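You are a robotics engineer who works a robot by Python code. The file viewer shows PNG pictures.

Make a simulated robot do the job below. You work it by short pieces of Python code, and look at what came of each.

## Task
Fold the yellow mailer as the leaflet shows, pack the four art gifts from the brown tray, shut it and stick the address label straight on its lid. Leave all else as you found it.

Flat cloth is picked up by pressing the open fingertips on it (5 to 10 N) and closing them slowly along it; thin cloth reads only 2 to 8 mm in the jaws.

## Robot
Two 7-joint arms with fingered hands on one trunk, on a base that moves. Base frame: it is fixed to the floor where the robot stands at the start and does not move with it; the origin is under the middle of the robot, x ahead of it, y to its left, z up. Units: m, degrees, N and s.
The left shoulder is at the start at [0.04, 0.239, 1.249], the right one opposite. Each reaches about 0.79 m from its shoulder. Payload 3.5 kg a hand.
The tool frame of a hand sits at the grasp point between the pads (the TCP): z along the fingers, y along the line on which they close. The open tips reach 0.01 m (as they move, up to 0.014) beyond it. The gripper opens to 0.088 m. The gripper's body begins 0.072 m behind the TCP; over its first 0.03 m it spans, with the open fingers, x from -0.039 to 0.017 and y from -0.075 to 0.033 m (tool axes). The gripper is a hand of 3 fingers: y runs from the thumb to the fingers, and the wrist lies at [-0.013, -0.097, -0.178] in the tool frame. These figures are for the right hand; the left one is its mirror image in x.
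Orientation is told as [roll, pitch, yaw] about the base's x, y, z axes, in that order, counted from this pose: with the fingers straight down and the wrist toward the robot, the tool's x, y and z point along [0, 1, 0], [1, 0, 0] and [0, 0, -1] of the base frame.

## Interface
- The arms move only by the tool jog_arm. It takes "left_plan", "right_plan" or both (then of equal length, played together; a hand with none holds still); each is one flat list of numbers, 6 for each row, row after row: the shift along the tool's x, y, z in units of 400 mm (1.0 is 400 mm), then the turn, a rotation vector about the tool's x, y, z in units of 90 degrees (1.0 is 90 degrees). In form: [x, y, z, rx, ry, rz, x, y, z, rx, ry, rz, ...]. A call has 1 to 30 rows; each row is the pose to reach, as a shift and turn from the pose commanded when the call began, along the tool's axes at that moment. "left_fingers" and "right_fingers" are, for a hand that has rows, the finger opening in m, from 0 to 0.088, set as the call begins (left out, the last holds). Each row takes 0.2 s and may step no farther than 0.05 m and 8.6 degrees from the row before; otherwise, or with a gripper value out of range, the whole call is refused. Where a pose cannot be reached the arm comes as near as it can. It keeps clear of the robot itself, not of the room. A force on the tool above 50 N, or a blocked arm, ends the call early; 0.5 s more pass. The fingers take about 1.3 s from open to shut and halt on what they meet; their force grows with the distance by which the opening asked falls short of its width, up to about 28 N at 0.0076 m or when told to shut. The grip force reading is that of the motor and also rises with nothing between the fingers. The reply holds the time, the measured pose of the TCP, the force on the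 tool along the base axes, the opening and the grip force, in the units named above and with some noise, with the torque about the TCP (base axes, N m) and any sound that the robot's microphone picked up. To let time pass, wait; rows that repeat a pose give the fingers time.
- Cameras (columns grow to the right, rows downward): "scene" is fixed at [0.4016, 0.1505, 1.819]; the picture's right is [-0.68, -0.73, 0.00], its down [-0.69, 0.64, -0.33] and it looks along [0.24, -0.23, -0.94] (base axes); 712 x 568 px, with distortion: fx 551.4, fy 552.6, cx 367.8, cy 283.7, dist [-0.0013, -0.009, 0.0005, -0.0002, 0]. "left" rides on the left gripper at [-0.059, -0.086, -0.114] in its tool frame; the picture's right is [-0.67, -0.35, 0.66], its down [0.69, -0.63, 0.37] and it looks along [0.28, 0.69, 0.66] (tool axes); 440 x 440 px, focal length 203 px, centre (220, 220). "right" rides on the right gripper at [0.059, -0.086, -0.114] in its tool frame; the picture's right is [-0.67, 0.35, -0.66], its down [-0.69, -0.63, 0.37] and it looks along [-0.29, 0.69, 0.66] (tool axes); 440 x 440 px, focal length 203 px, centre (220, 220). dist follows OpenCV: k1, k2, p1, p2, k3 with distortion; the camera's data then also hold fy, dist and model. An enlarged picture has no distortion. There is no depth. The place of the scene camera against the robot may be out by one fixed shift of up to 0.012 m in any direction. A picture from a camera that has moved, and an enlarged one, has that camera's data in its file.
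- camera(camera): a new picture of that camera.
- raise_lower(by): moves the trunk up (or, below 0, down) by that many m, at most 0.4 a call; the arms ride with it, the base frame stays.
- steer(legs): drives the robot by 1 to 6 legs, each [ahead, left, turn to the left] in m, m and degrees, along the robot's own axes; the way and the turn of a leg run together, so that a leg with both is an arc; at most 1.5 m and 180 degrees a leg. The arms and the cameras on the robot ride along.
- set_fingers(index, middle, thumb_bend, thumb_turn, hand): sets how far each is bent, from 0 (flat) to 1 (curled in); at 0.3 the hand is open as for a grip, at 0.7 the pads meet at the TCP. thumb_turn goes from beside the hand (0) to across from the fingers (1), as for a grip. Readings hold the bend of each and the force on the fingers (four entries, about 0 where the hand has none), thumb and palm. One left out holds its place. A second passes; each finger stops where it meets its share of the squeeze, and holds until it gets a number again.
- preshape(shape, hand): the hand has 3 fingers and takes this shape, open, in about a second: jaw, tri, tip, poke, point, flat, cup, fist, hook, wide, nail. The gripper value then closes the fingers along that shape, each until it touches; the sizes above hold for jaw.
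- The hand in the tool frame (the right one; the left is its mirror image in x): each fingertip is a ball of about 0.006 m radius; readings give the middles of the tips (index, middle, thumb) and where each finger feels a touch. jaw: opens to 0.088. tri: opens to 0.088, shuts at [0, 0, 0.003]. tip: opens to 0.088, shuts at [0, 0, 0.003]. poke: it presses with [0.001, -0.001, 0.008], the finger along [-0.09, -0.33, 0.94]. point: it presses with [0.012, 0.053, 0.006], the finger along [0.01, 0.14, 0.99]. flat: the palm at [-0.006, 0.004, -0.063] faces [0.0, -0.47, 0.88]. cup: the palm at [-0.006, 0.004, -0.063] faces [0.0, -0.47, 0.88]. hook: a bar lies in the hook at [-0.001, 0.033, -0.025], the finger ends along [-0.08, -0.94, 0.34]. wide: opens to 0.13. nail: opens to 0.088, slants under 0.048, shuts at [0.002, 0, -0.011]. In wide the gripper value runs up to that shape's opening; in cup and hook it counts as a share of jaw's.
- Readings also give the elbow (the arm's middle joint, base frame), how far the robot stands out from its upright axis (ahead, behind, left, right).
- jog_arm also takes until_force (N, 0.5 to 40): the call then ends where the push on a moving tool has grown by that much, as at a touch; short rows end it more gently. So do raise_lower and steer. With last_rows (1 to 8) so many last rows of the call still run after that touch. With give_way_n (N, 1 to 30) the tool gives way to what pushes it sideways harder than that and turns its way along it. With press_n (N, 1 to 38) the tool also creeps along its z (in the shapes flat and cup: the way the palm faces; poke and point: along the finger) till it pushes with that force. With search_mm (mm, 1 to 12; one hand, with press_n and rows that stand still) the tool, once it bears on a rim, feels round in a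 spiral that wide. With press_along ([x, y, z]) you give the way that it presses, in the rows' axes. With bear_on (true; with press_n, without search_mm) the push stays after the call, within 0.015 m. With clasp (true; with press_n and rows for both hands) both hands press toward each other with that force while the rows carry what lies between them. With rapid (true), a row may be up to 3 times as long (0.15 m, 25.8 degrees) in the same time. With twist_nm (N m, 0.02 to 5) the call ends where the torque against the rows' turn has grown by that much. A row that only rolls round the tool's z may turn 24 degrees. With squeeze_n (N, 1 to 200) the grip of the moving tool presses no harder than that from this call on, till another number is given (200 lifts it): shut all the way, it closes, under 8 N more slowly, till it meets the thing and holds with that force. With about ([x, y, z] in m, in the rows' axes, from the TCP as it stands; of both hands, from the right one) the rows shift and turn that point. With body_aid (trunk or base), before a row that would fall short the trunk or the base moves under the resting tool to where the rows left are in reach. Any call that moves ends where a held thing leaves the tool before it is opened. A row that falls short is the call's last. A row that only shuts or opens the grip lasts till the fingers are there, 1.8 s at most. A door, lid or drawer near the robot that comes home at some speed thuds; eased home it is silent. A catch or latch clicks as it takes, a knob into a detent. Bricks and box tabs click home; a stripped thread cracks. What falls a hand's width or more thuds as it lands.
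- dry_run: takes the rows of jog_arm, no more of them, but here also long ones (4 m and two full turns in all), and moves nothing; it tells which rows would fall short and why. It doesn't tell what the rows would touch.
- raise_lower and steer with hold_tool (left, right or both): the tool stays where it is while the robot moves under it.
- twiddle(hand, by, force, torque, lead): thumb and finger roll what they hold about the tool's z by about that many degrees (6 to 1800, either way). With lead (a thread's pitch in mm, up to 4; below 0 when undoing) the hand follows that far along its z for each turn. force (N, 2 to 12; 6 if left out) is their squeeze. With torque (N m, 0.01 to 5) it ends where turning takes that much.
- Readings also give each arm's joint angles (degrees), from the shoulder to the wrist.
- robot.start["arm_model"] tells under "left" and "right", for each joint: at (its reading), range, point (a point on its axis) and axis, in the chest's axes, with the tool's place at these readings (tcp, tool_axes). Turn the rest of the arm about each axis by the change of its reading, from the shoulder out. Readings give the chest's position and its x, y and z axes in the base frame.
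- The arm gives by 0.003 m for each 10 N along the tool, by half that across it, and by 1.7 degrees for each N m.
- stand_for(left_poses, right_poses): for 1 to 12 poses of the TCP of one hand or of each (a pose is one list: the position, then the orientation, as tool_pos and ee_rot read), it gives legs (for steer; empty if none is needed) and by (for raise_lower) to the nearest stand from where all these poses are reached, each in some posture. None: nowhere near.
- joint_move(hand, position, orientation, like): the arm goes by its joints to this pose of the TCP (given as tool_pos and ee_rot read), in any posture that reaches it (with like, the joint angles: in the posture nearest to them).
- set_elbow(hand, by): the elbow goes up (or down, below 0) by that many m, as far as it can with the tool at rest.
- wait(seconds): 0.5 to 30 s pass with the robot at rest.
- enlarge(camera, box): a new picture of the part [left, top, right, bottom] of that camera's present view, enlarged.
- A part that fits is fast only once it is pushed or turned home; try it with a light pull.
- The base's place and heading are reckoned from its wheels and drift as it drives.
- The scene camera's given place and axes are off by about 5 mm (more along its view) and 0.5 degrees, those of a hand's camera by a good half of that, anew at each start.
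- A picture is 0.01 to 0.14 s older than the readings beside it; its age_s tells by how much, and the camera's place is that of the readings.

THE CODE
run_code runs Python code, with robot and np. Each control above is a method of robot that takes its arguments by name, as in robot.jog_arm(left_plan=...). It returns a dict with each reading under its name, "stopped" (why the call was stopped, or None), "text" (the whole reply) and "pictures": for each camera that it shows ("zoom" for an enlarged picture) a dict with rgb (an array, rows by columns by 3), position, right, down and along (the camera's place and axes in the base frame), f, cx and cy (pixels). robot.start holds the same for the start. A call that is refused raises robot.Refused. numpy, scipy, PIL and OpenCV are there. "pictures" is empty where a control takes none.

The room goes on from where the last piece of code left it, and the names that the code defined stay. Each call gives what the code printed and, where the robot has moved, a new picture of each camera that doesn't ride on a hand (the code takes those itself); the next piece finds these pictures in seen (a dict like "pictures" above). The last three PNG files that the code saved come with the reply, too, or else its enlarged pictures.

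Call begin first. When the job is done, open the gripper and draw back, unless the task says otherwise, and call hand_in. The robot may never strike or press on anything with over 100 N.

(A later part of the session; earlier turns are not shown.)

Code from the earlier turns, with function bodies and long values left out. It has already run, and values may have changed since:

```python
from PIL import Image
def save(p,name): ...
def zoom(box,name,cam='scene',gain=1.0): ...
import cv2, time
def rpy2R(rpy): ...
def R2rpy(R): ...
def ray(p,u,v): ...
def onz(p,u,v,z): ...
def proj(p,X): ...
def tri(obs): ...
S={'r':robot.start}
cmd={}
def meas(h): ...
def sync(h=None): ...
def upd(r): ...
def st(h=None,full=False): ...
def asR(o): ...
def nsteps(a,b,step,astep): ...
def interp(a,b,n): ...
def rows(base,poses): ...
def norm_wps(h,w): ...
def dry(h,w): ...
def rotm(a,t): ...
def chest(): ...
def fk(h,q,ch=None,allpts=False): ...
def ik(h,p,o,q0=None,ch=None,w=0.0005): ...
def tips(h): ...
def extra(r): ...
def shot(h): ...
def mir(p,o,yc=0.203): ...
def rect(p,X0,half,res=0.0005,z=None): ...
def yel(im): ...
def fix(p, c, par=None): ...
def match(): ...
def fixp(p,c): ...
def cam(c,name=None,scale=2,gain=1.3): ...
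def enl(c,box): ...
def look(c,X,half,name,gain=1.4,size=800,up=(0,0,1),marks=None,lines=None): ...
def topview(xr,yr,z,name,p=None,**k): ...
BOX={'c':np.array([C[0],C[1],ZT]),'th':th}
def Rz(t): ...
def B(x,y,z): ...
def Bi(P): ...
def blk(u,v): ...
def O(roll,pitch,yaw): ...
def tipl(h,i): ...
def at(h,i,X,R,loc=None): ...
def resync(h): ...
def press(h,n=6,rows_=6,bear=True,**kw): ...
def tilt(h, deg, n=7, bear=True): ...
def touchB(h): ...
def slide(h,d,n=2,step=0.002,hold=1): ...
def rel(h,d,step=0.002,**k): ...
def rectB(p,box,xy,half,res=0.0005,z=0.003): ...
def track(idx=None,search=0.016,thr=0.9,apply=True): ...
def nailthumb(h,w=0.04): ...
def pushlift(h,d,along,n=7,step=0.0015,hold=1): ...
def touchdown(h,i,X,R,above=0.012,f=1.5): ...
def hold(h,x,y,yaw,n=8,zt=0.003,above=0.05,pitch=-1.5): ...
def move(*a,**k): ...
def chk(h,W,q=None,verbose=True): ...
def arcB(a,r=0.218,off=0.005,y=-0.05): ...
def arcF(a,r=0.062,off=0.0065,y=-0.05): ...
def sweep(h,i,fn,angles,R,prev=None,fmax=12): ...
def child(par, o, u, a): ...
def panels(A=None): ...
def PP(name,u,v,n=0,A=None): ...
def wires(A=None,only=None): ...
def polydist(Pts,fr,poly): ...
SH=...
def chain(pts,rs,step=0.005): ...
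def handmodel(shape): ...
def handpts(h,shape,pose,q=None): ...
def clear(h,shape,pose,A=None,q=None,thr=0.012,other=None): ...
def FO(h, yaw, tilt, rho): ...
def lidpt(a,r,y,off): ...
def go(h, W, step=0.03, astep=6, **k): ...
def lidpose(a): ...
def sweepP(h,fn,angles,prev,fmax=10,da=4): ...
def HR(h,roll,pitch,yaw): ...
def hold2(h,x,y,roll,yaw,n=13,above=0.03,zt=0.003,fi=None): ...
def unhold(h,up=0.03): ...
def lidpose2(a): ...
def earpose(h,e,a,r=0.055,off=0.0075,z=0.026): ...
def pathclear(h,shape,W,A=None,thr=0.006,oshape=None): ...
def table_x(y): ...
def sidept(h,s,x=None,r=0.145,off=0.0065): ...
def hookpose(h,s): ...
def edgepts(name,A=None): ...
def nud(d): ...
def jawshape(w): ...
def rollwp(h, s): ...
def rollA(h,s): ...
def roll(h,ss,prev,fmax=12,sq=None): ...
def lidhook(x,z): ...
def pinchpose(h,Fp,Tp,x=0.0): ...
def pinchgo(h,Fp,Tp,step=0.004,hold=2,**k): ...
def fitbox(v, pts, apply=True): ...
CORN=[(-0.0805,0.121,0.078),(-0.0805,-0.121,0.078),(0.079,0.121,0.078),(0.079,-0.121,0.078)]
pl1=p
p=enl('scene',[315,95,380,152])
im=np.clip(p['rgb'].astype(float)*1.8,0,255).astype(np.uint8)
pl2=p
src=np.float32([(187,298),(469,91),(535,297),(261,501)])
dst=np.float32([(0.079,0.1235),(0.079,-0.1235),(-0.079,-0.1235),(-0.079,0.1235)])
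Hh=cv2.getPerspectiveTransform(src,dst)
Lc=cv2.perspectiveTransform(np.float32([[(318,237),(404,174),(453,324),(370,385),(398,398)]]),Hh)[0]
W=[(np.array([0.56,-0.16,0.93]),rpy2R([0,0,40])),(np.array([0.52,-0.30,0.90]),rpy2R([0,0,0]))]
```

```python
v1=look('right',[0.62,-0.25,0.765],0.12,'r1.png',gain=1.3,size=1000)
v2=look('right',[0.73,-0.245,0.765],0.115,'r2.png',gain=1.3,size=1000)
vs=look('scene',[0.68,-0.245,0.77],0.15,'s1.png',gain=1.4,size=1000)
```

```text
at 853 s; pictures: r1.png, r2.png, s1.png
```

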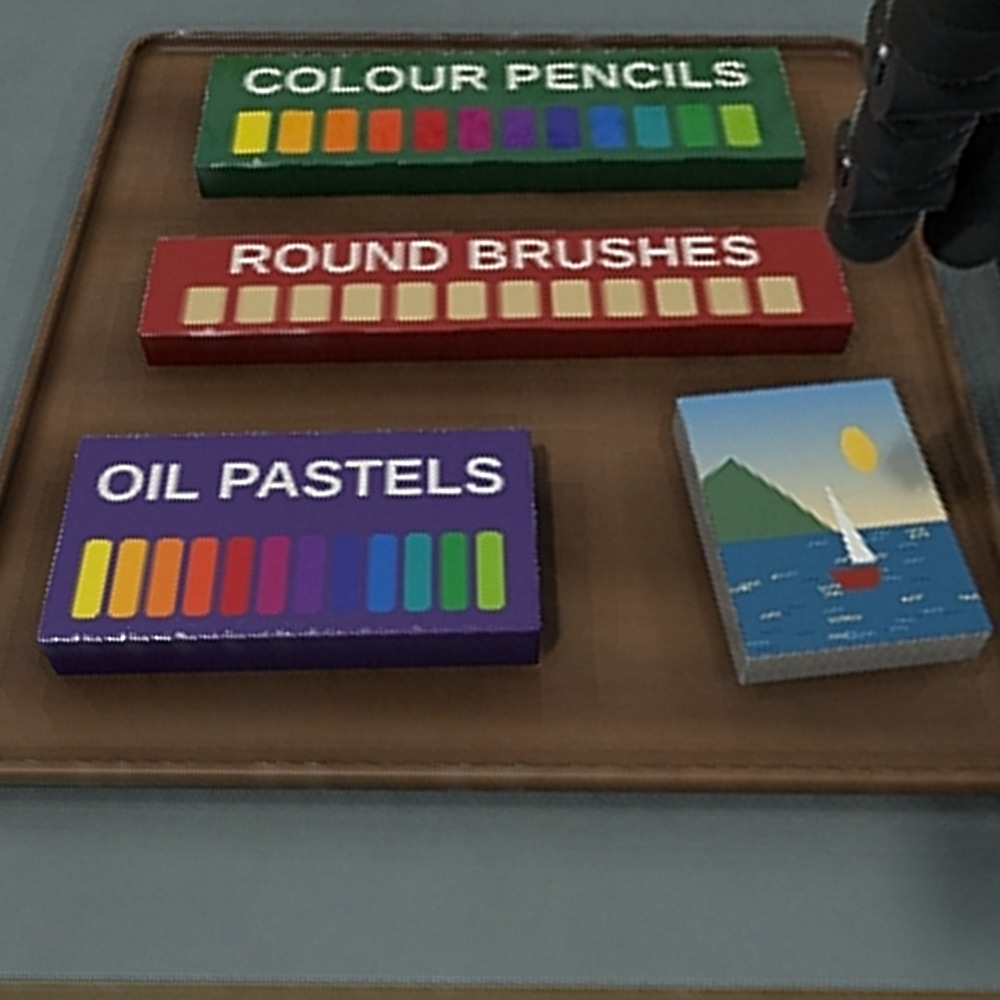

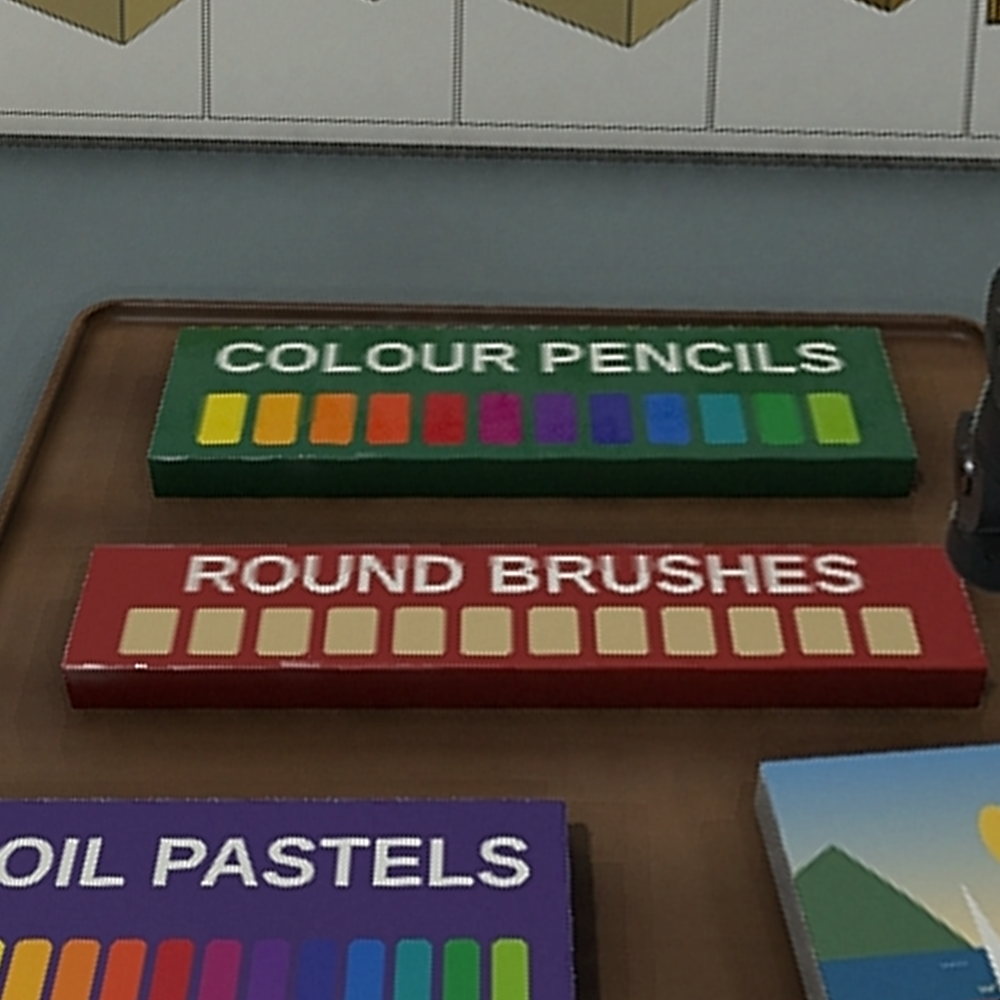

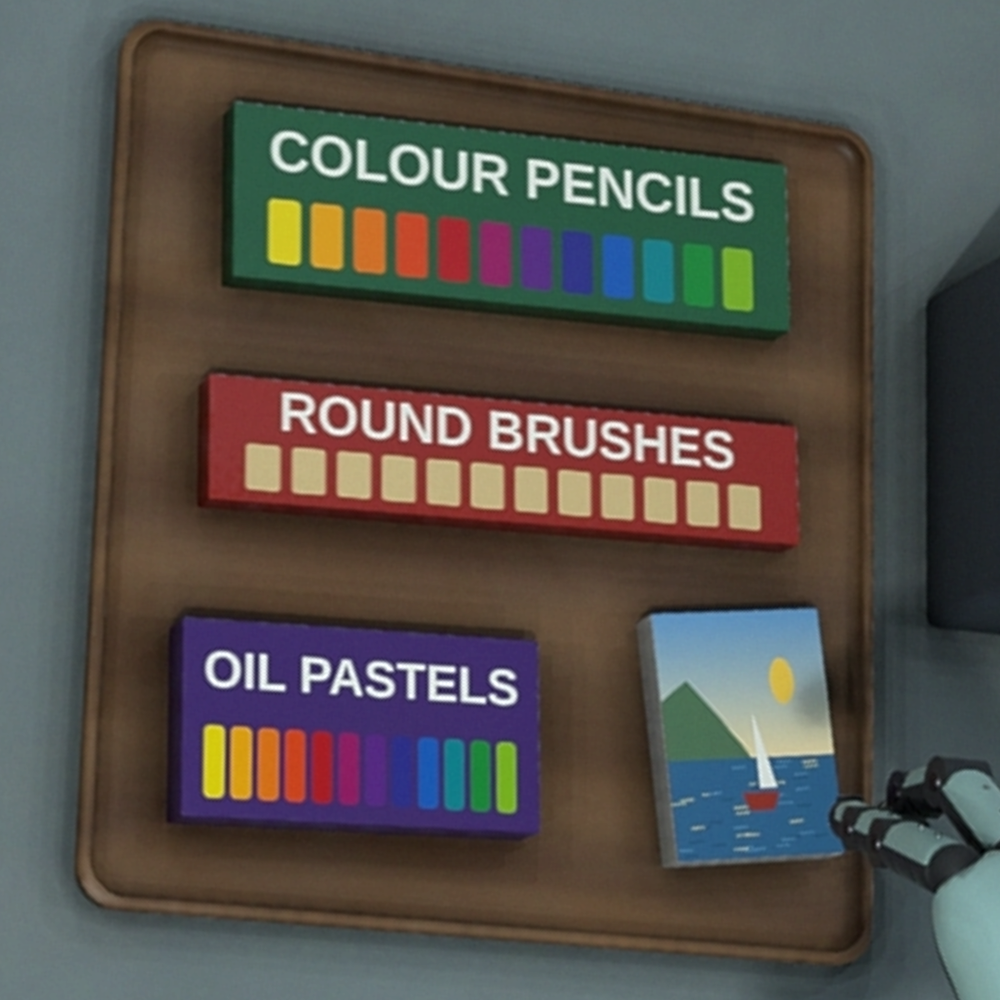

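```python
G={}
obs={'pencils':[((v2,181,327),(236,100)),((v2,879,329),(787,164)),((v2,917,459),(790,329)),((v2,149,458),(233,276))],
'brushes':[((v2,93,547),(210,374)),((v2,955,546),(797,425)),((v2,989,669),(799,542)),((v2,62,668),(208,498))],
'pastels':[((v1,81,437),(184,616)),((v1,530,430),(538,640)),((v1,541,628),(539,831)),((v1,37,640),(181,816))],
'canvas':[((v1,677,398),(651,613)),((v1,891,379),(817,607)),((v1,992,629),(846,848)),((v1,747,655),(677,862))]}
for k,o in obs.items():
    X=[];E=[]
    for a,b in o:
        x,e=tri([a,(vs,*b)]); X.append(x);E.append(e[0])
    X=np.array(X); c=X.mean(0)
    ey=(X[0]+X[3]-X[1]-X[2])/2; ex=(X[0]+X[1]-X[2]-X[3])/2
    yaw=np.degrees(np.arctan2(-ey[0],ey[1]))
    print(k,X.round(4).tolist(),np.round(E,4)); print('   c',c.round(4),'dx',np.linalg.norm(ex).round(4),'dy',np.linalg.norm(ey).round(4),'yaw',yaw.round(1),np.degrees(np.arctan2(ex[1],ex[0])).round(1))
    G[k]=dict(c=c,dx=np.linalg.norm(ex),dy=np.linalg.norm(ey),yaw=yaw,X=X)
def drop(v,Xtop,u,vv):
    o,d=ray(v,u,vv); t=((Xtop[:2]-o[:2])@d[:2])/(d[:2]@d[:2]); return Xtop[2]-(o+t*d)[2]
print(drop(v2,G['pencils']['X'][3],156,498),drop(v2,G['pencils']['X'][2],911,497),drop(v2,G['brushes']['X'][3],73,708),drop(v2,G['brushes']['X'][2],979,706),
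      drop(v1,G['pastels']['X'][3],56,675),drop(v1,G['pastels']['X'][2],539,663),drop(v1,G['canvas']['X'][3],741,684))
print('tray corners',[onz(vs,u,v,0.762).round(4) for u,v in[(128,20),(875,135),(868,965),(75,900)]])
```

```text
pencils [[0.7973, -0.1615, 0.7666], [0.7995, -0.3439, 0.7654], [0.7448, -0.3437, 0.7658], [0.7424, -0.1619, 0.7666]] [0.0001 0.0003 0.0003 0.0006]
   c [ 0.771  -0.2527  0.7661] dx 0.0548 dy 0.1821 yaw 0.7 0.1
brushes [[0.7112, -0.155, 0.7667], [0.714, -0.346, 0.7656], [0.6764, -0.3457, 0.7656], [0.674, -0.1555, 0.7665]] [0.0002 0.0002 0.0001 0.0006]
   c [ 0.6939 -0.2506  0.7661] dx 0.0374 dy 0.1906 yaw 0.8 0.1
pastels [[0.6373, -0.1478, 0.7696], [0.6383, -0.2576, 0.7689], [0.581, -0.2579, 0.7698], [0.5795, -0.1482, 0.77]] [0.0003 0.0001 0.0006 0.0008]
   c [ 0.609  -0.2029  0.7696] dx 0.0576 dy 0.1098 yaw 0.7 0.3
canvas [[0.6498, -0.2953, 0.7669], [0.6561, -0.3512, 0.766], [0.5815, -0.3589, 0.7665], [0.574, -0.3023, 0.7691]] [0.0001 0.0001 0.0003 0.0004]
   c [ 0.6154 -0.3269  0.7671] dx 0.0756 dy 0.0567 yaw 7.0 5.6
0.01196425245381072 0.011839655513105396 0.011615205989243593 0.011203825104565746 0.01482724914349609 0.014723998997816179 0.01201222750789721
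tray corners [array([ 0.82  , -0.1286,  0.762 ]), array([ 0.8145, -0.3773,  0.762 ]), array([ 0.5467, -0.368 ,  0.762 ]), array([ 0.5544, -0.1195,  0.762 ])]
at 853 s; pictures: none, as the robot has not moved
```

```python
for w,xs in((0.061,[0.0,0.01,0.02,0.025,0.03]),(0.043,[-0.02,-0.025,-0.03,-0.035,-0.04,0.02,0.03,0.035,0.04]),(0.061,[-0.015,-0.02,-0.025,-0.03])):
    for x in xs:
        print(w,x,[c for c in clear('right',jawshape(w),(B(x,0,0.013),O(0,0,0)),thr=0.012) if c[2] not in('base','table')][:5])
print({k:np.round(v,4).tolist() for k,v in SH[jawshape(0.061)].items()})
print({k:np.round(v,4).tolist() for k,v in SH[jawshape(0.043)].items()})
```

```text
0.061 0.0 []
0.061 0.01 []
0.061 0.02 [(11, 'middle', 'back'), (12, 'index', 'back')]
0.061 0.025 [(6, 'middle', 'back'), (7, 'index', 'back')]
0.061 0.03 [(1, 'middle', 'back'), (2, 'index', 'back')]
0.043 -0.02 []
0.043 -0.025 [(8, 'thumb', 'front')]
0.043 -0.03 [(3, 'thumb', 'front')]
0.043 -0.035 [(-2, 'thumb', 'front')]
0.043 -0.04 [(-7, 'thumb', 'front')]
0.043 0.02 []
0.043 0.03 [(6, 'middle', 'back'), (7, 'index', 'back')]
0.043 0.035 [(1, 'middle', 'back'), (2, 'index', 'back'), (10, 'index', 'lid'), (10, 'middle', 'lid'), (11, 'palm', 'lid')]
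0.043 0.04 [(-4, 'middle', 'back'), (-3, 'index', 'back'), (5, 'middle', 'lid'), (6, 'index', 'lid'), (6, 'palm', 'lid')]
0.061 -0.015 []
0.061 -0.02 [(10, 'thumb', 'front')]
0.061 -0.025 [(5, 'thumb', 'front')]
0.061 -0.03 [(0, 'thumb', 'front')]
{'i': [[0.008, 0.0237, -0.068], [0.006, 0.0379, -0.0325], [0.005, 0.039, -0.0121], [0.005, 0.0358, 0.0023]], 'm': [[-0.009, 0.025, -0.065], [-0.009, 0.0389, -0.0305], [-0.009, 0.0396, -0.0104], [-0.009, 0.0365, 0.003]], 't': [[0.006, -0.022, -0.084], [0.003, -0.0365, -0.0468], [0.001, -0.0399, -0.0188], [0.0, -0.0368, 0.0016]]}
{'i': [[0.008, 0.0237, -0.068], [0.006, 0.0338, -0.0314], [0.005, 0.0316, -0.0115], [0.005, 0.027, 0.0025]], 'm': [[-0.009, 0.025, -0.065], [-0.009, 0.0348, -0.0294], [-0.009, 0.0321, -0.01], [-0.009, 0.0275, 0.003]], 't': [[0.006, -0.022, -0.084], [0.003, -0.0328, -0.046], [0.001, -0.0331, -0.018], [0.0, -0.028, 0.002]]}
at 853 s; pictures: none, as the robot has not moved
```

```python
go('left',[(meas('left')[0]+[0,0,0.06],None)])
go('right',[(np.array([0.60,-0.26,0.95]),rpy2R([0,0,0]))])
r=upd(robot.raise_lower(by=-0.08)); sync('left'); sync('right'); st('left'); st('right'); print(r['chest position'])
def above(k,w,z=0.80,dx=0):
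    g=G[k]; R=rpy2R([0,0,g['yaw']])
    go('right',[(np.array([g['c'][0]+dx,g['c'][1],0.85]),R)],rf=w); sync('right')
    go('right',[(np.array([g['c'][0]+dx,g['c'][1],z]),R)],hold=2)
    st('right',True)
G['pencils']['yaw']=0.5;G['brushes']['yaw']=0.6;G['pastels']['yaw']=0.6;G['canvas']['yaw']=6.6
above('pencils',0.062,z=0.778,dx=-0.001)
T=tips('right'); print(np.round(T,4))
v=look('right',G['pencils']['c'],0.07,'r1.png',marks=list(G['pencils']['X'])+[t for t in T])
```

```text
left pos [0.5917 0.46   0.8853] rot [0.2, -0.2, -87.7] F [-0.7, 0.5, -0.7] w 0.0359 gf 0.0 ff [0.1, 0.0, 0.0, 0.0, 0.0, 0.1]
right pos [ 0.5993 -0.2581  0.8722] rot [-0.1, -0.1, 0.1] F [-0.3, 0.4, 0.6] w 0.0821 gf 0.0 ff [0.0, 0.1, 0.0, 0.1, 0.0, 0.0]
[0.1759, 0.1994, 1.1154]
right pos [ 0.7703 -0.2534  0.7772] rot [0.2, -0.1, 0.2] F [0.2, -0.7, -0.2] w 0.0623 gf 0.0 ff [0.0, 0.0, 0.0, 0.1, 0.1, 0.1]
    joints [43.8, 60.5, -31.5, 67.2, 77.8, -54.6, 22.6] elbow [0.3849, -0.2716, 0.9991] tips [[0.006, 0.0373, 0.0035], [-0.009, 0.0375, 0.0028], [0.0004, -0.0375, 0.0016]]
[[ 0.8076 -0.2473  0.7738]
 [ 0.8078 -0.2623  0.7744]
 [ 0.7328 -0.2531  0.7755]]
at 860 s; pictures: scene, r1.png
```

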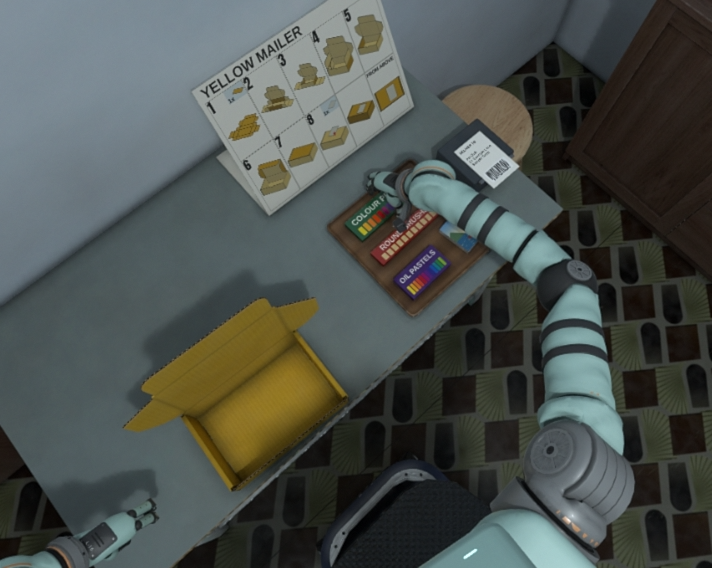

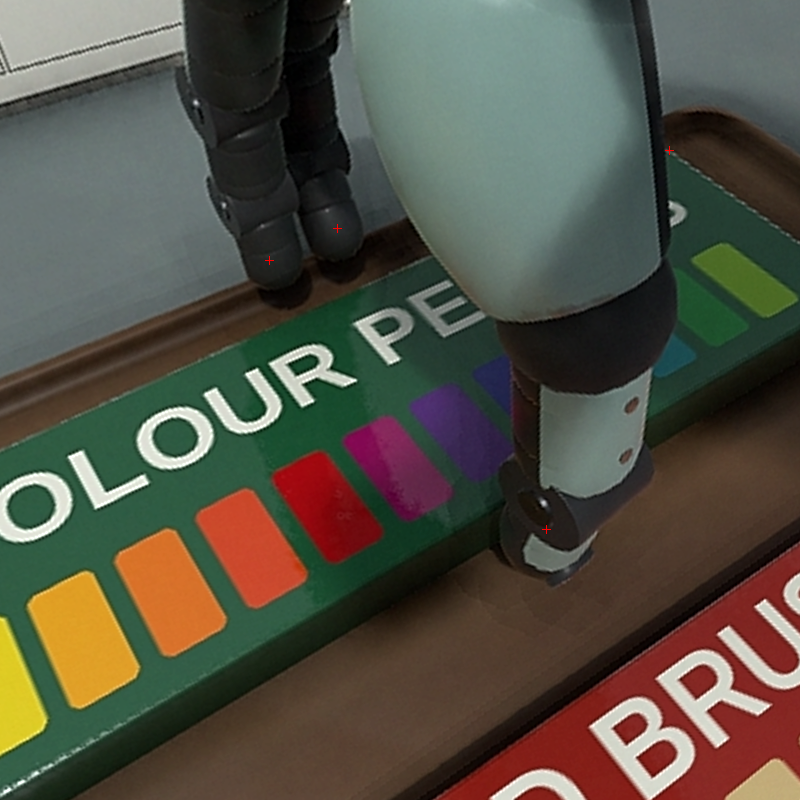

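```python
def grab(k,z=0.7645,dx=0,sq=12):
    p,R=cmd['right']
    r=move(right=(np.array([p[0]+dx,p[1],z]),R),step=0.003,until_force=3,quiet=True); print(r['stopped']); st('right',True)
    return r
grab('pencils',dx=-0.001)
print(np.round(tips('right'),4))
```

```text
None
right pos [ 0.7695 -0.2523  0.7632] rot [0.2, -0.1, 0.2] F [-0.2, 0.0, 0.0] w 0.0624 gf 0.1 ff [0.0, 0.5, 0.0, 0.1, 0.0, 0.1]
    joints [43.3, 59.3, -31.7, 65.8, 76.9, -52.9, 21.4] elbow [0.3875, -0.2662, 0.9918] tips [[0.006, 0.0373, 0.0035], [-0.009, 0.0375, 0.0028], [0.0004, -0.0375, 0.0016]]
[[ 0.8068 -0.2462  0.7598]
 [ 0.807  -0.2612  0.7604]
 [ 0.732  -0.252   0.7615]]
at 861 s; pictures: scene
```

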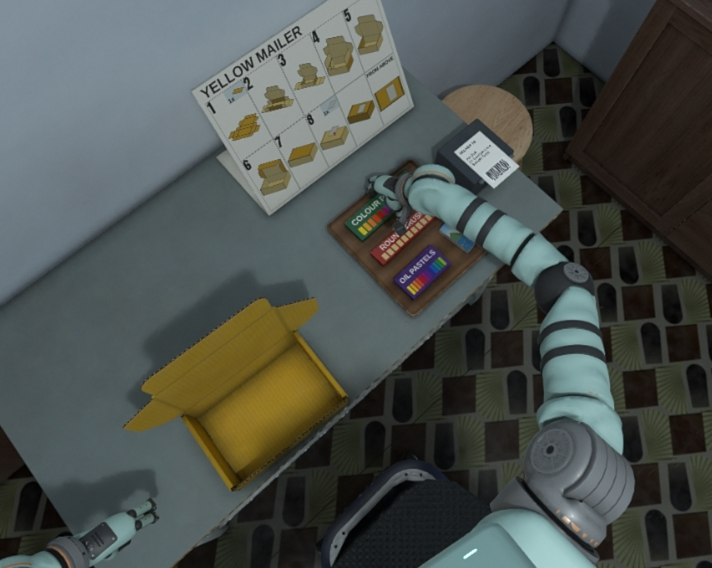

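```python
def closelift(sq=12,up=0.03):
    r=upd(robot.jog_arm(right_plan=[0.]*6*4,right_fingers=0.0,squeeze_n=sq)); st('right',True); print(extra(r))
    p,R=cmd['right']; r=move(right=(p+[0,0,up],R),step=0.006,hold=3,quiet=True); st('right',True); print(extra(r),r['stopped'])
closelift()
v=look('right',meas('right')[0],0.11,'r1.png')
```

```text
right pos [ 0.7696 -0.2523  0.7631] rot [0.2, -0.1, 0.2] F [0.4, 0.1, 0.7] w 0.0497 gf 12.6 ff [6.7, 4.6, 0.0, 0.0, 11.1, 0.1]
    joints [43.3, 59.3, -31.7, 65.8, 76.9, -52.9, 21.4] elbow [0.3875, -0.2662, 0.9918] tips [[0.0046, 0.0317, 0.0036], [-0.0094, 0.0317, 0.003], [0.0002, -0.0307, 0.0031]]
[]
right pos [ 0.7695 -0.253   0.7938] rot [0.2, -0.1, 0.2] F [-0.1, 0.2, -0.4] w 0.0493 gf 11.7 ff [6.5, 4.9, 0.0, 0.0, 11.4, 0.0]
    joints [44.0, 62.3, -30.9, 69.6, 78.9, -56.8, 24.5] elbow [0.3839, -0.2747, 1.0065] tips [[0.0046, 0.0317, 0.0036], [-0.0094, 0.0317, 0.003], [-0.0017, -0.0308, 0.0028]]
[] None
at 865 s; pictures: scene, r1.png
```

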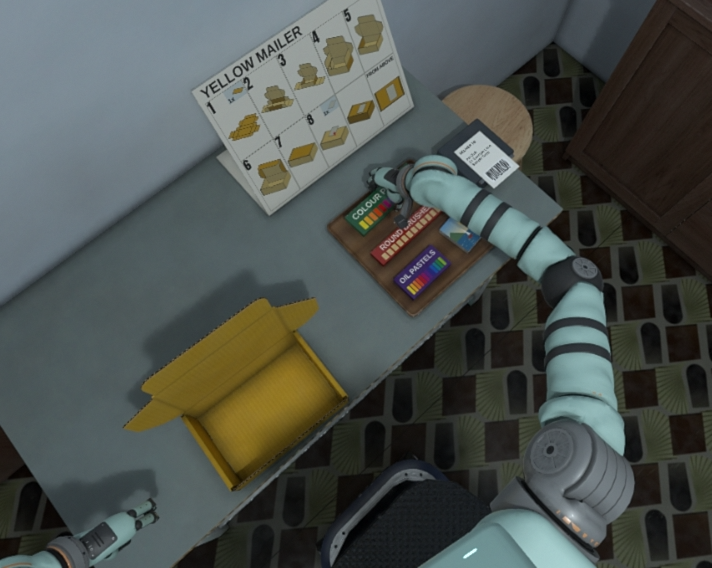

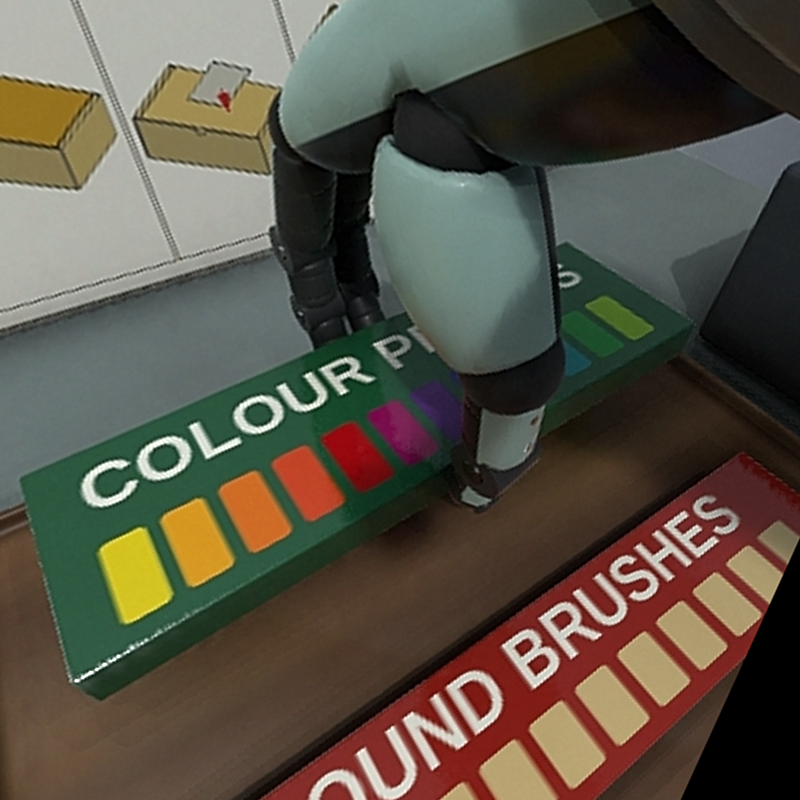

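```python
def inhand(k,zgrab=0.7632):
    g=G[k]; top=-(g['c'][2]-zgrab)
    return np.array([[sx*g['dy']/2,sy*g['dx']/2,top] for sx,sy in((1,1),(-1,1),(-1,-1),(1,-1),(1,1))])
def outline(k,zgrab=0.7632):
    p,R=meas('right'); return p+inhand(k,zgrab)@R.T
p,R=cmd['right']
W=[(np.array([0.74,-0.253,0.87]),R),(B(-0.02,-0.28,0.125),O(0,0,0)),(B(-0.012,0,0.125),O(0,0,0)),(B(0.02,0,0.105),O(0,0,0))]
print(pathclear('right',jawshape(0.05),W,thr=0.012))
chk('right',W)
go('right',W,step=0.02); st('right',True)
v=look('right',B(0.0,0,0.06),0.17,'r1.png',lines=[outline('pencils')]+wires(only=['front','spL','spR','back']))
vb=look('scene',B(0,0,0.078),0.17,'s1.png',size=1000,lines=[outline('pencils')]+wires(only=['front','spL','spR','back']))
```

```text
{}
[ 0.74  -0.253  0.87 ] [ 41.  72. -25.  83.  85. -66.  33.] 0.0 0.0
[ 0.567 -0.077  0.874] [  22.   68.  -17.  139.   71. -103.   94.] 0.0 0.0
[0.599 0.201 0.874] [  71.   26.  -62.  116.   83. -138.  143.] 0.0 0.0
[0.631 0.198 0.854] [  68.   26.  -60.  109.   72. -128.  130.] 0.0 0.0
right pos [0.6325 0.198  0.8534] rot [-0.1, -0.2, -5.0] F [-0.4, 0.0, -0.7] w 0.0492 gf 12.4 ff [6.9, 4.1, 0.1, 0.0, 11.0, 0.0]
    joints [68.2, 25.8, -60.8, 109.5, 72.5, -128.6, 131.0] elbow [0.4992, -0.0852, 0.9771] tips [[0.0041, 0.0312, 0.0026], [-0.0094, 0.0317, 0.003], [0.0009, -0.0306, 0.0031]]
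at 873 s; pictures: scene, r1.png, s1.png
```

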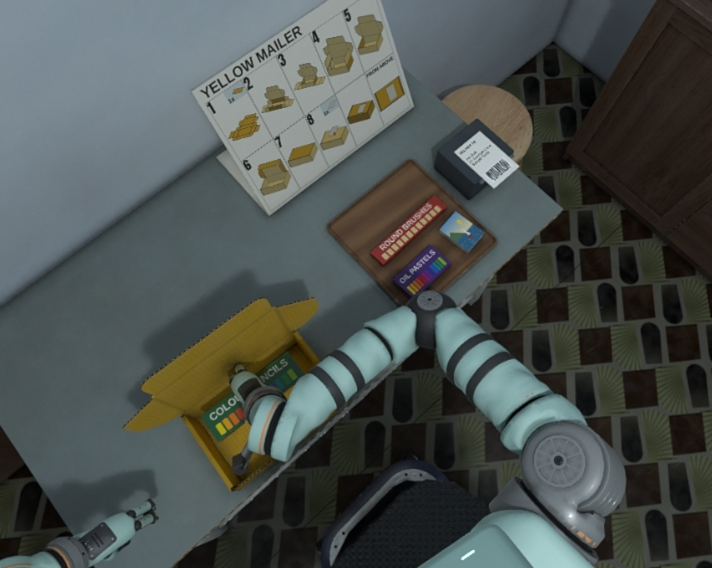

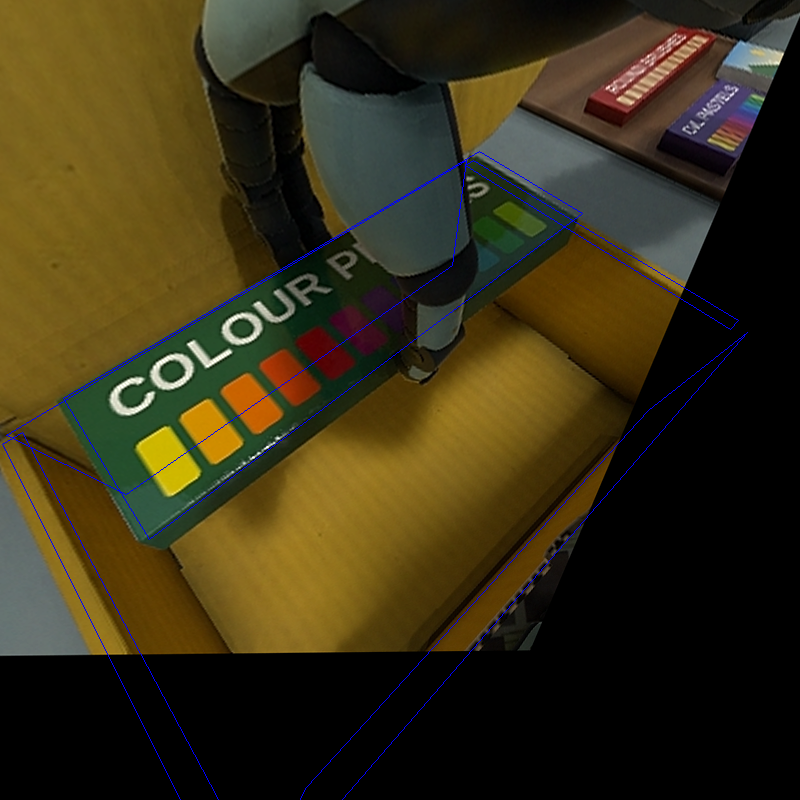

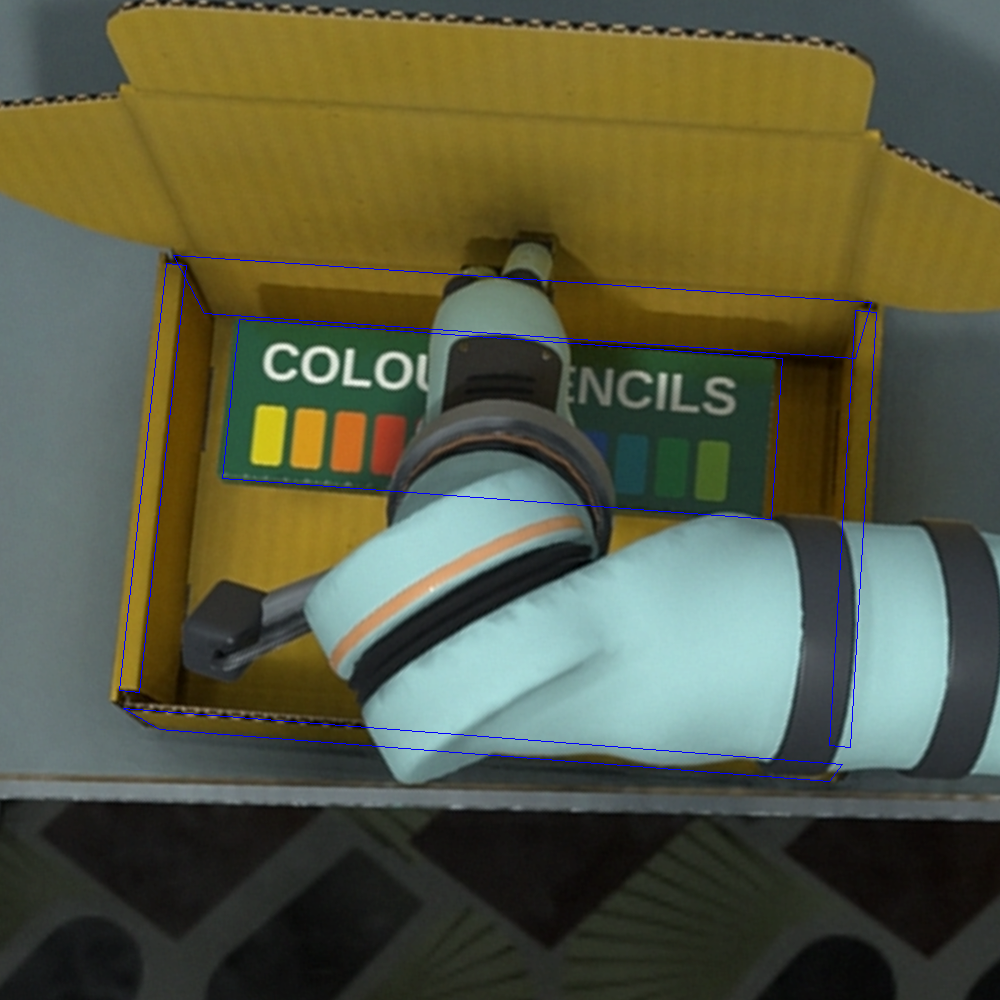

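```python
BOX['c']=B(-0.0005,0.002,0); BOX['c'][2]=0.749
def setdown(x,y,z,wopen,yaw=0,up=0.11):
    R=O(0,0,yaw)
    go('right',[(B(x,y,z+0.05),R)],step=0.015); sync('right')
    go('right',[(B(x,y,z+0.008),R)],step=0.012)
    r=move(right=(B(x,y,z-0.004),R),step=0.002,until_force=2.5,quiet=True); print(r['stopped'],Bi(meas('right')[0]),extra(r)); st('right')
    sync('right')
    r=upd(robot.jog_arm(right_plan=[0.]*6*4,right_fingers=wopen)); st('right',True); print(extra(r))
setdown(0.024,0,0.013,0.060)
v=look('right',B(0.02,0,0.02),0.13,'r1.png')
```

```text
stopped in row 5 (right hand): the force on the tool changed by as much as was asked; the commanded pose now lies on the row's line, as far along as the tool got [ 0.0245 -0.0013  0.0141] ["stopped in row 5 (right hand): the force on the tool changed by as much as was asked; the commanded pose now lies on the row's line, as far along as the tool got"]
right pos [0.6347 0.1988 0.7631] rot [0.3, 0.1, -4.6] F [-0.5, -1.1, -0.5] w 0.0476 gf 11.9 ff [6.9, 4.9, 0.1, 0.0, 11.6, 0.0]
STOPPED stopped in row 5 (right hand): the force on the tool changed by as much as was asked; the commanded pose now lies on the row's line, as far along as the tool got
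right pos [0.6347 0.1988 0.7633] rot [0.3, 0.1, -4.6] F [0.6, -0.8, -0.1] w 0.0602 gf 0.1 ff [0.0, 0.1, 0.0, 0.0, 0.0, 0.0]
    joints [61.6, 24.3, -67.9, 101.1, 54.4, -110.5, 122.2] elbow [0.4774, -0.0905, 0.9459] tips [[0.0046, 0.0359, 0.0028], [-0.0093, 0.0392, 0.0026], [-0.0003, -0.0372, 0.0026]]
[]
at 879 s; pictures: scene, r1.png
```

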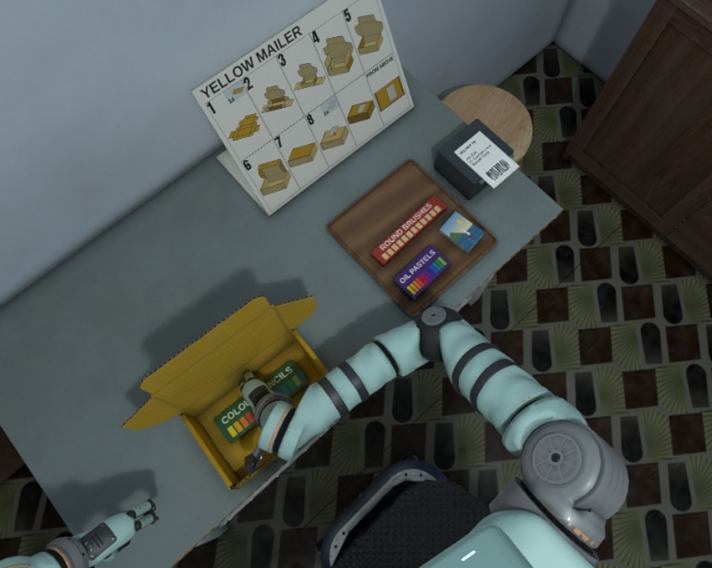

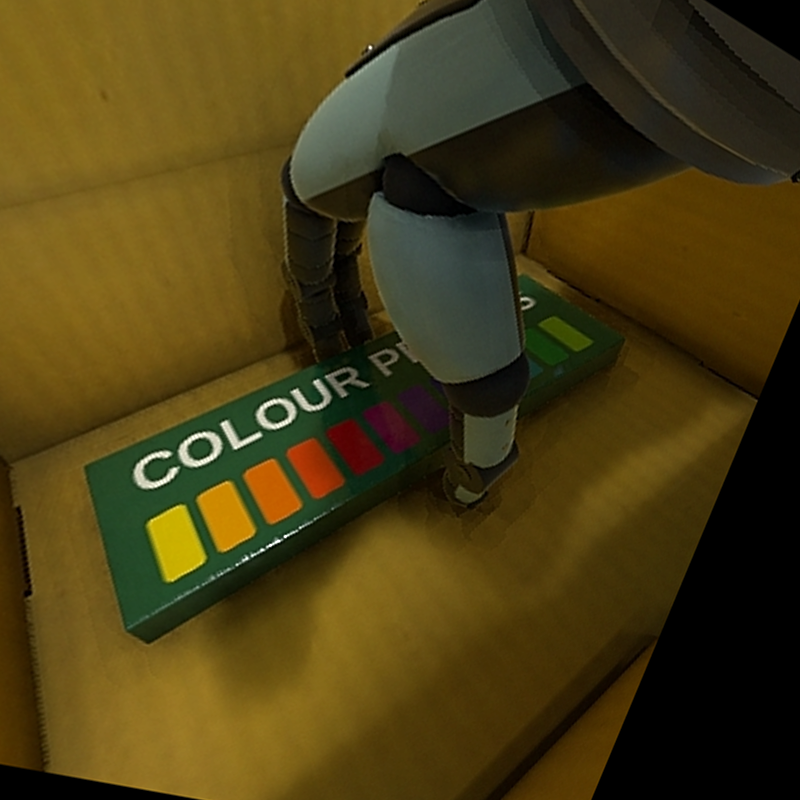

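```python
R=O(0,0,0)
go('right',[(B(0.023,0,0.04),R)],step=0.008)
go('right',[(B(-0.012,0,0.04),R)],step=0.012)
r=upd(robot.jog_arm(right_plan=[0.]*6*4,right_fingers=0.004)); st('right',True)
print(clear('right','shut',(B(-0.026,0,0.0145),R),thr=0.01))
go('right',[(B(-0.026,0,0.04),R)],step=0.012); 
r=move(right=(B(-0.026,0,0.0150),R),step=0.004,until_force=2.5,quiet=True); print(r['stopped'],[Bi(t) for t in tips('right')])
r=rel('right',[0.014,0,0],step=0.003)
v=look('right',B(0.02,0,0.02),0.13,'r1.png')
```

```text
right pos [0.5978 0.2053 0.7883] rot [-0.1, 0.4, -5.1] F [-0.9, -0.1, -0.3] w 0.0034 gf 0.1 ff [0.0, 0.1, 0.1, 0.1, 0.1, 0.1]
    joints [59.6, 22.8, -65.6, 109.4, 61.2, -125.5, 131.1] elbow [0.4699, -0.0868, 0.9335] tips [[0.0053, 0.0079, 0.003], [-0.0089, 0.0074, 0.0029], [0.0004, -0.008, 0.0013]]
[(1, 'thumb', 'base'), (2, 'index', 'base'), (2, 'middle', 'base'), (4, 'index', 'table'), (4, 'middle', 'table'), (4, 'thumb', 'table')]
None [array([-0.0183,  0.0066,  0.0119]), array([-0.0189, -0.0076,  0.0121]), array([-0.0336,  0.0013,  0.0121])]
[array([-0.0048,  0.0056,  0.0119]), array([-0.0054, -0.0086,  0.0121]), array([-0.0201,  0.0003,  0.0122])] [-0.5, -1.0, 1.2] [0.0, 0.6, 0.0, 0.0, 0.0, 0.1] [None, array([ 0.013 , -0.0092,  0.0173]), None] []
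at 888 s; pictures: scene, r1.png
```

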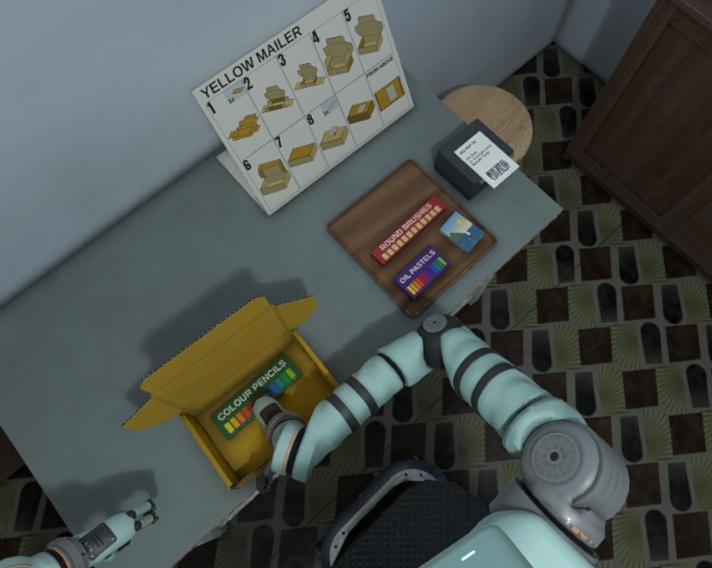

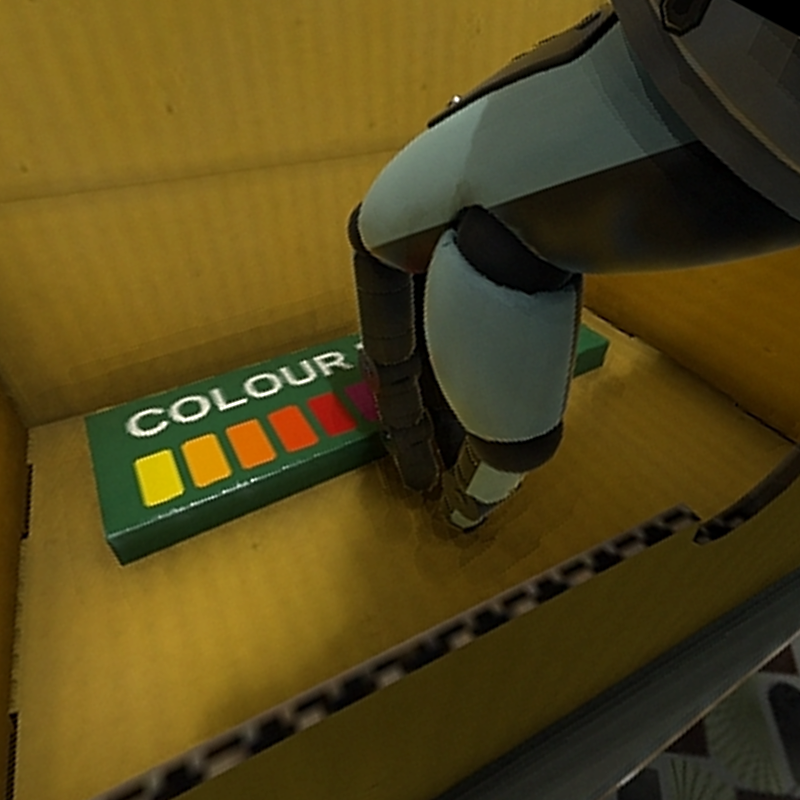

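```python
r=rel('right',[0.007,0,0],step=0.002)
R=O(0,0,0)
go('right',[(B(-0.012,0,0.02),R),(B(-0.012,0,0.11),R),(B(-0.012,-0.28,0.11),R),(np.array([0.68,-0.25,0.85]),rpy2R([0,0,0.6]))])
above('brushes',0.046,z=0.778)
print(np.round(tips('right'),4))
v=look('right',G['brushes']['c'],0.07,'r1.png',marks=list(G['brushes']['X'])+[t for t in tips('right')])
vb=look('scene',B(0,0,0.078),0.17,'s1.png',size=1000,lines=wires(only=['front','spL','spR','back']))
```

```text
[array([0.002 , 0.0059, 0.0118]), array([ 0.0015, -0.0083,  0.012 ]), array([-0.0143,  0.0008,  0.0124])] [-1.6, -0.1, 1.5] [0.1, 1.4, 0.1, 0.0, 0.0, 0.0] [None, array([ 0.0197, -0.0091,  0.0162]), None] []
!! off right 0.005 0.4
right pos [ 0.6909 -0.2545  0.7774] rot [-0.1, 0.1, 1.0] F [0.2, 0.7, 0.7] w 0.0457 gf 0.1 ff [0.0, 0.1, 0.0, 0.0, 0.0, 0.0]
    joints [28.6, 73.0, -29.4, 88.8, 74.3, -50.0, 34.3] elbow [0.317, -0.3153, 1.0225] tips [[0.0053, 0.0288, 0.0037], [-0.0088, 0.0288, 0.0041], [-0.0003, -0.0302, 0.0032]]
[[ 0.7196 -0.2487  0.7736]
 [ 0.7198 -0.2628  0.7733]
 [ 0.6607 -0.2553  0.7743]]
at 897 s; pictures: scene, r1.png, s1.png
```

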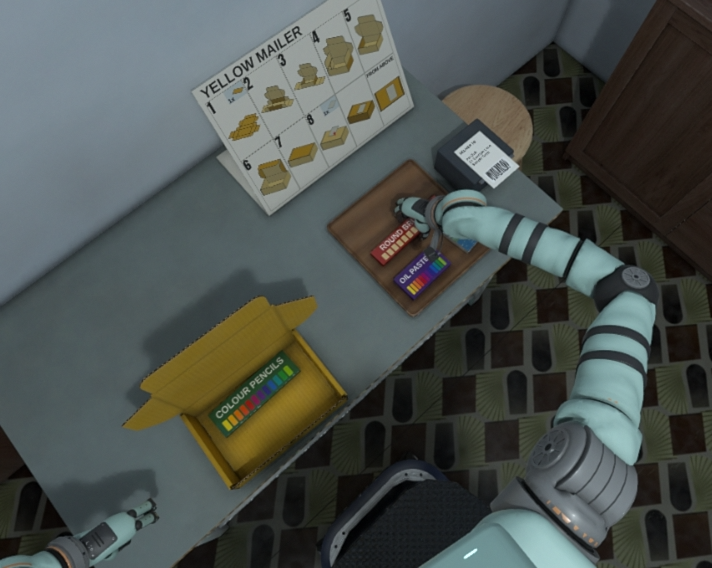

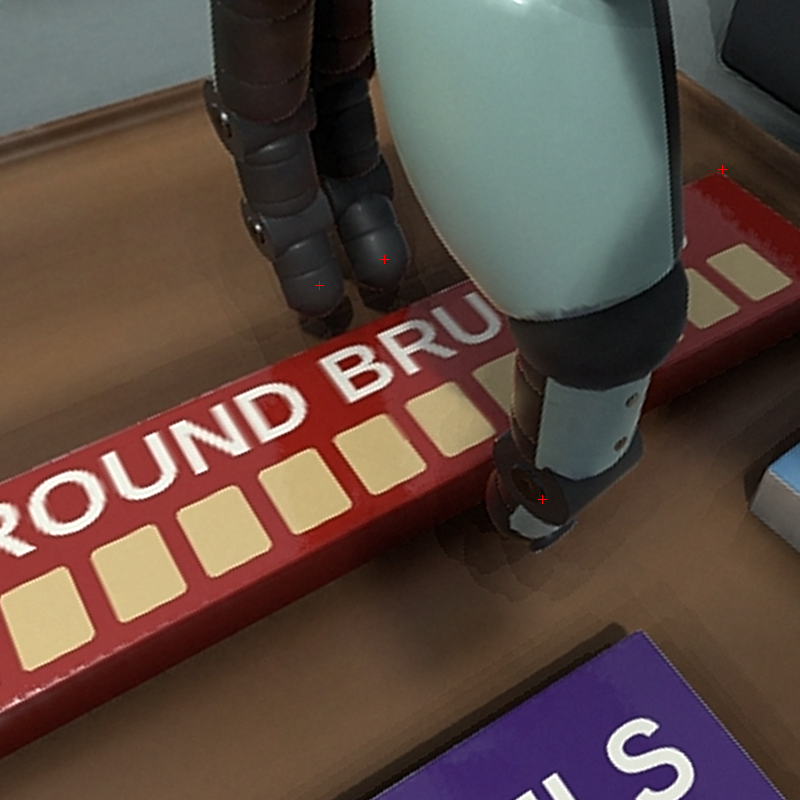

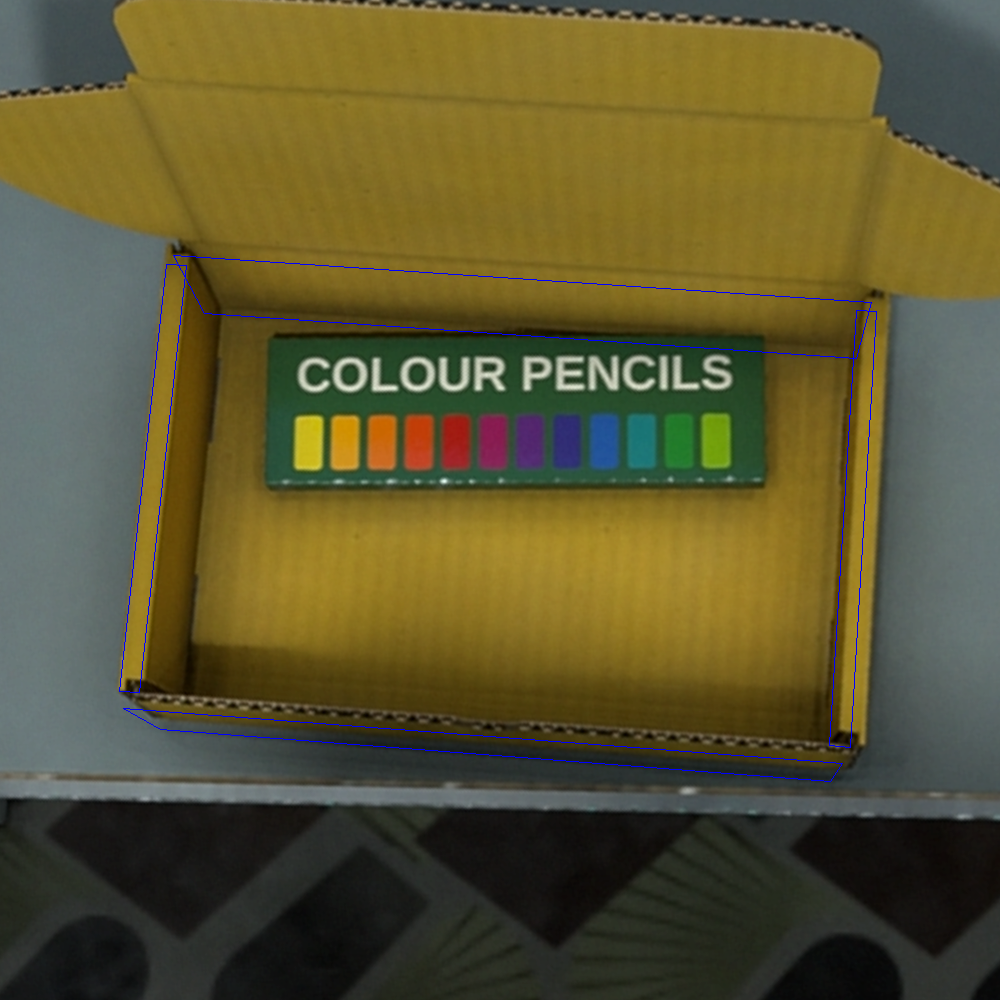

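```python
fitbox(vb,[(c,*u) for c,u in zip(CORN,[(124,693),(860,750),(168,246),(888,294)])])
print('pencils in box',[Bi(onz(vb,u,v,0.765)) for u,v in[(271,336),(763,336),(765,482),(267,483)]])
r=upd(robot.wait(seconds=0.5)); st('right'); sync('right')
g=G['brushes']; go('right',[(np.array([g['c'][0],g['c'][1]+0.001,0.778]),rpy2R([0,0,g['yaw']]))],hold=2); st('right')
grab('brushes',z=0.7640); print(np.round(tips('right'),4))
```

```text
fit [0.6139 0.1996] -4.714550668134402 [-0.0016 -0.0025 -0.0006  0.0032  0.0007 -0.0042  0.0016  0.0035]
pencils in box [array([0.0641, 0.0954, 0.016 ]), array([ 0.0765, -0.0842,  0.016 ]), array([ 0.0224, -0.0884,  0.016 ]), array([0.0091, 0.0914, 0.016 ])]
right pos [ 0.6911 -0.2545  0.7776] rot [-0.2, 0.1, 1.0] F [-0.4, -0.1, -0.5] w 0.0457 gf 0.1 ff [0.0, 0.1, 0.0, 0.0, 0.0, 0.1]
right pos [ 0.6956 -0.2481  0.7774] rot [-0.2, 0.0, 0.3] F [0.2, -0.5, 0.4] w 0.0457 gf 0.0 ff [0.0, 0.0, 0.0, 0.1, 0.1, 0.1]
None
right pos [ 0.696  -0.2483  0.7643] rot [-0.1, 0.1, 0.4] F [0.6, 0.8, 0.5] w 0.0458 gf 0.1 ff [0.0, 1.3, 0.0, 0.0, 0.1, 0.0]
    joints [29.2, 70.7, -30.2, 87.4, 71.8, -49.8, 35.3] elbow [0.3228, -0.3122, 1.013] tips [[0.0053, 0.0288, 0.0037], [-0.0097, 0.0292, 0.0029], [-0.0003, -0.0302, 0.0032]]
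[[ 0.7248 -0.2428  0.7605]
 [ 0.7253 -0.2578  0.7614]
 [ 0.6658 -0.2488  0.7612]]
at 899 s; pictures: scene
```

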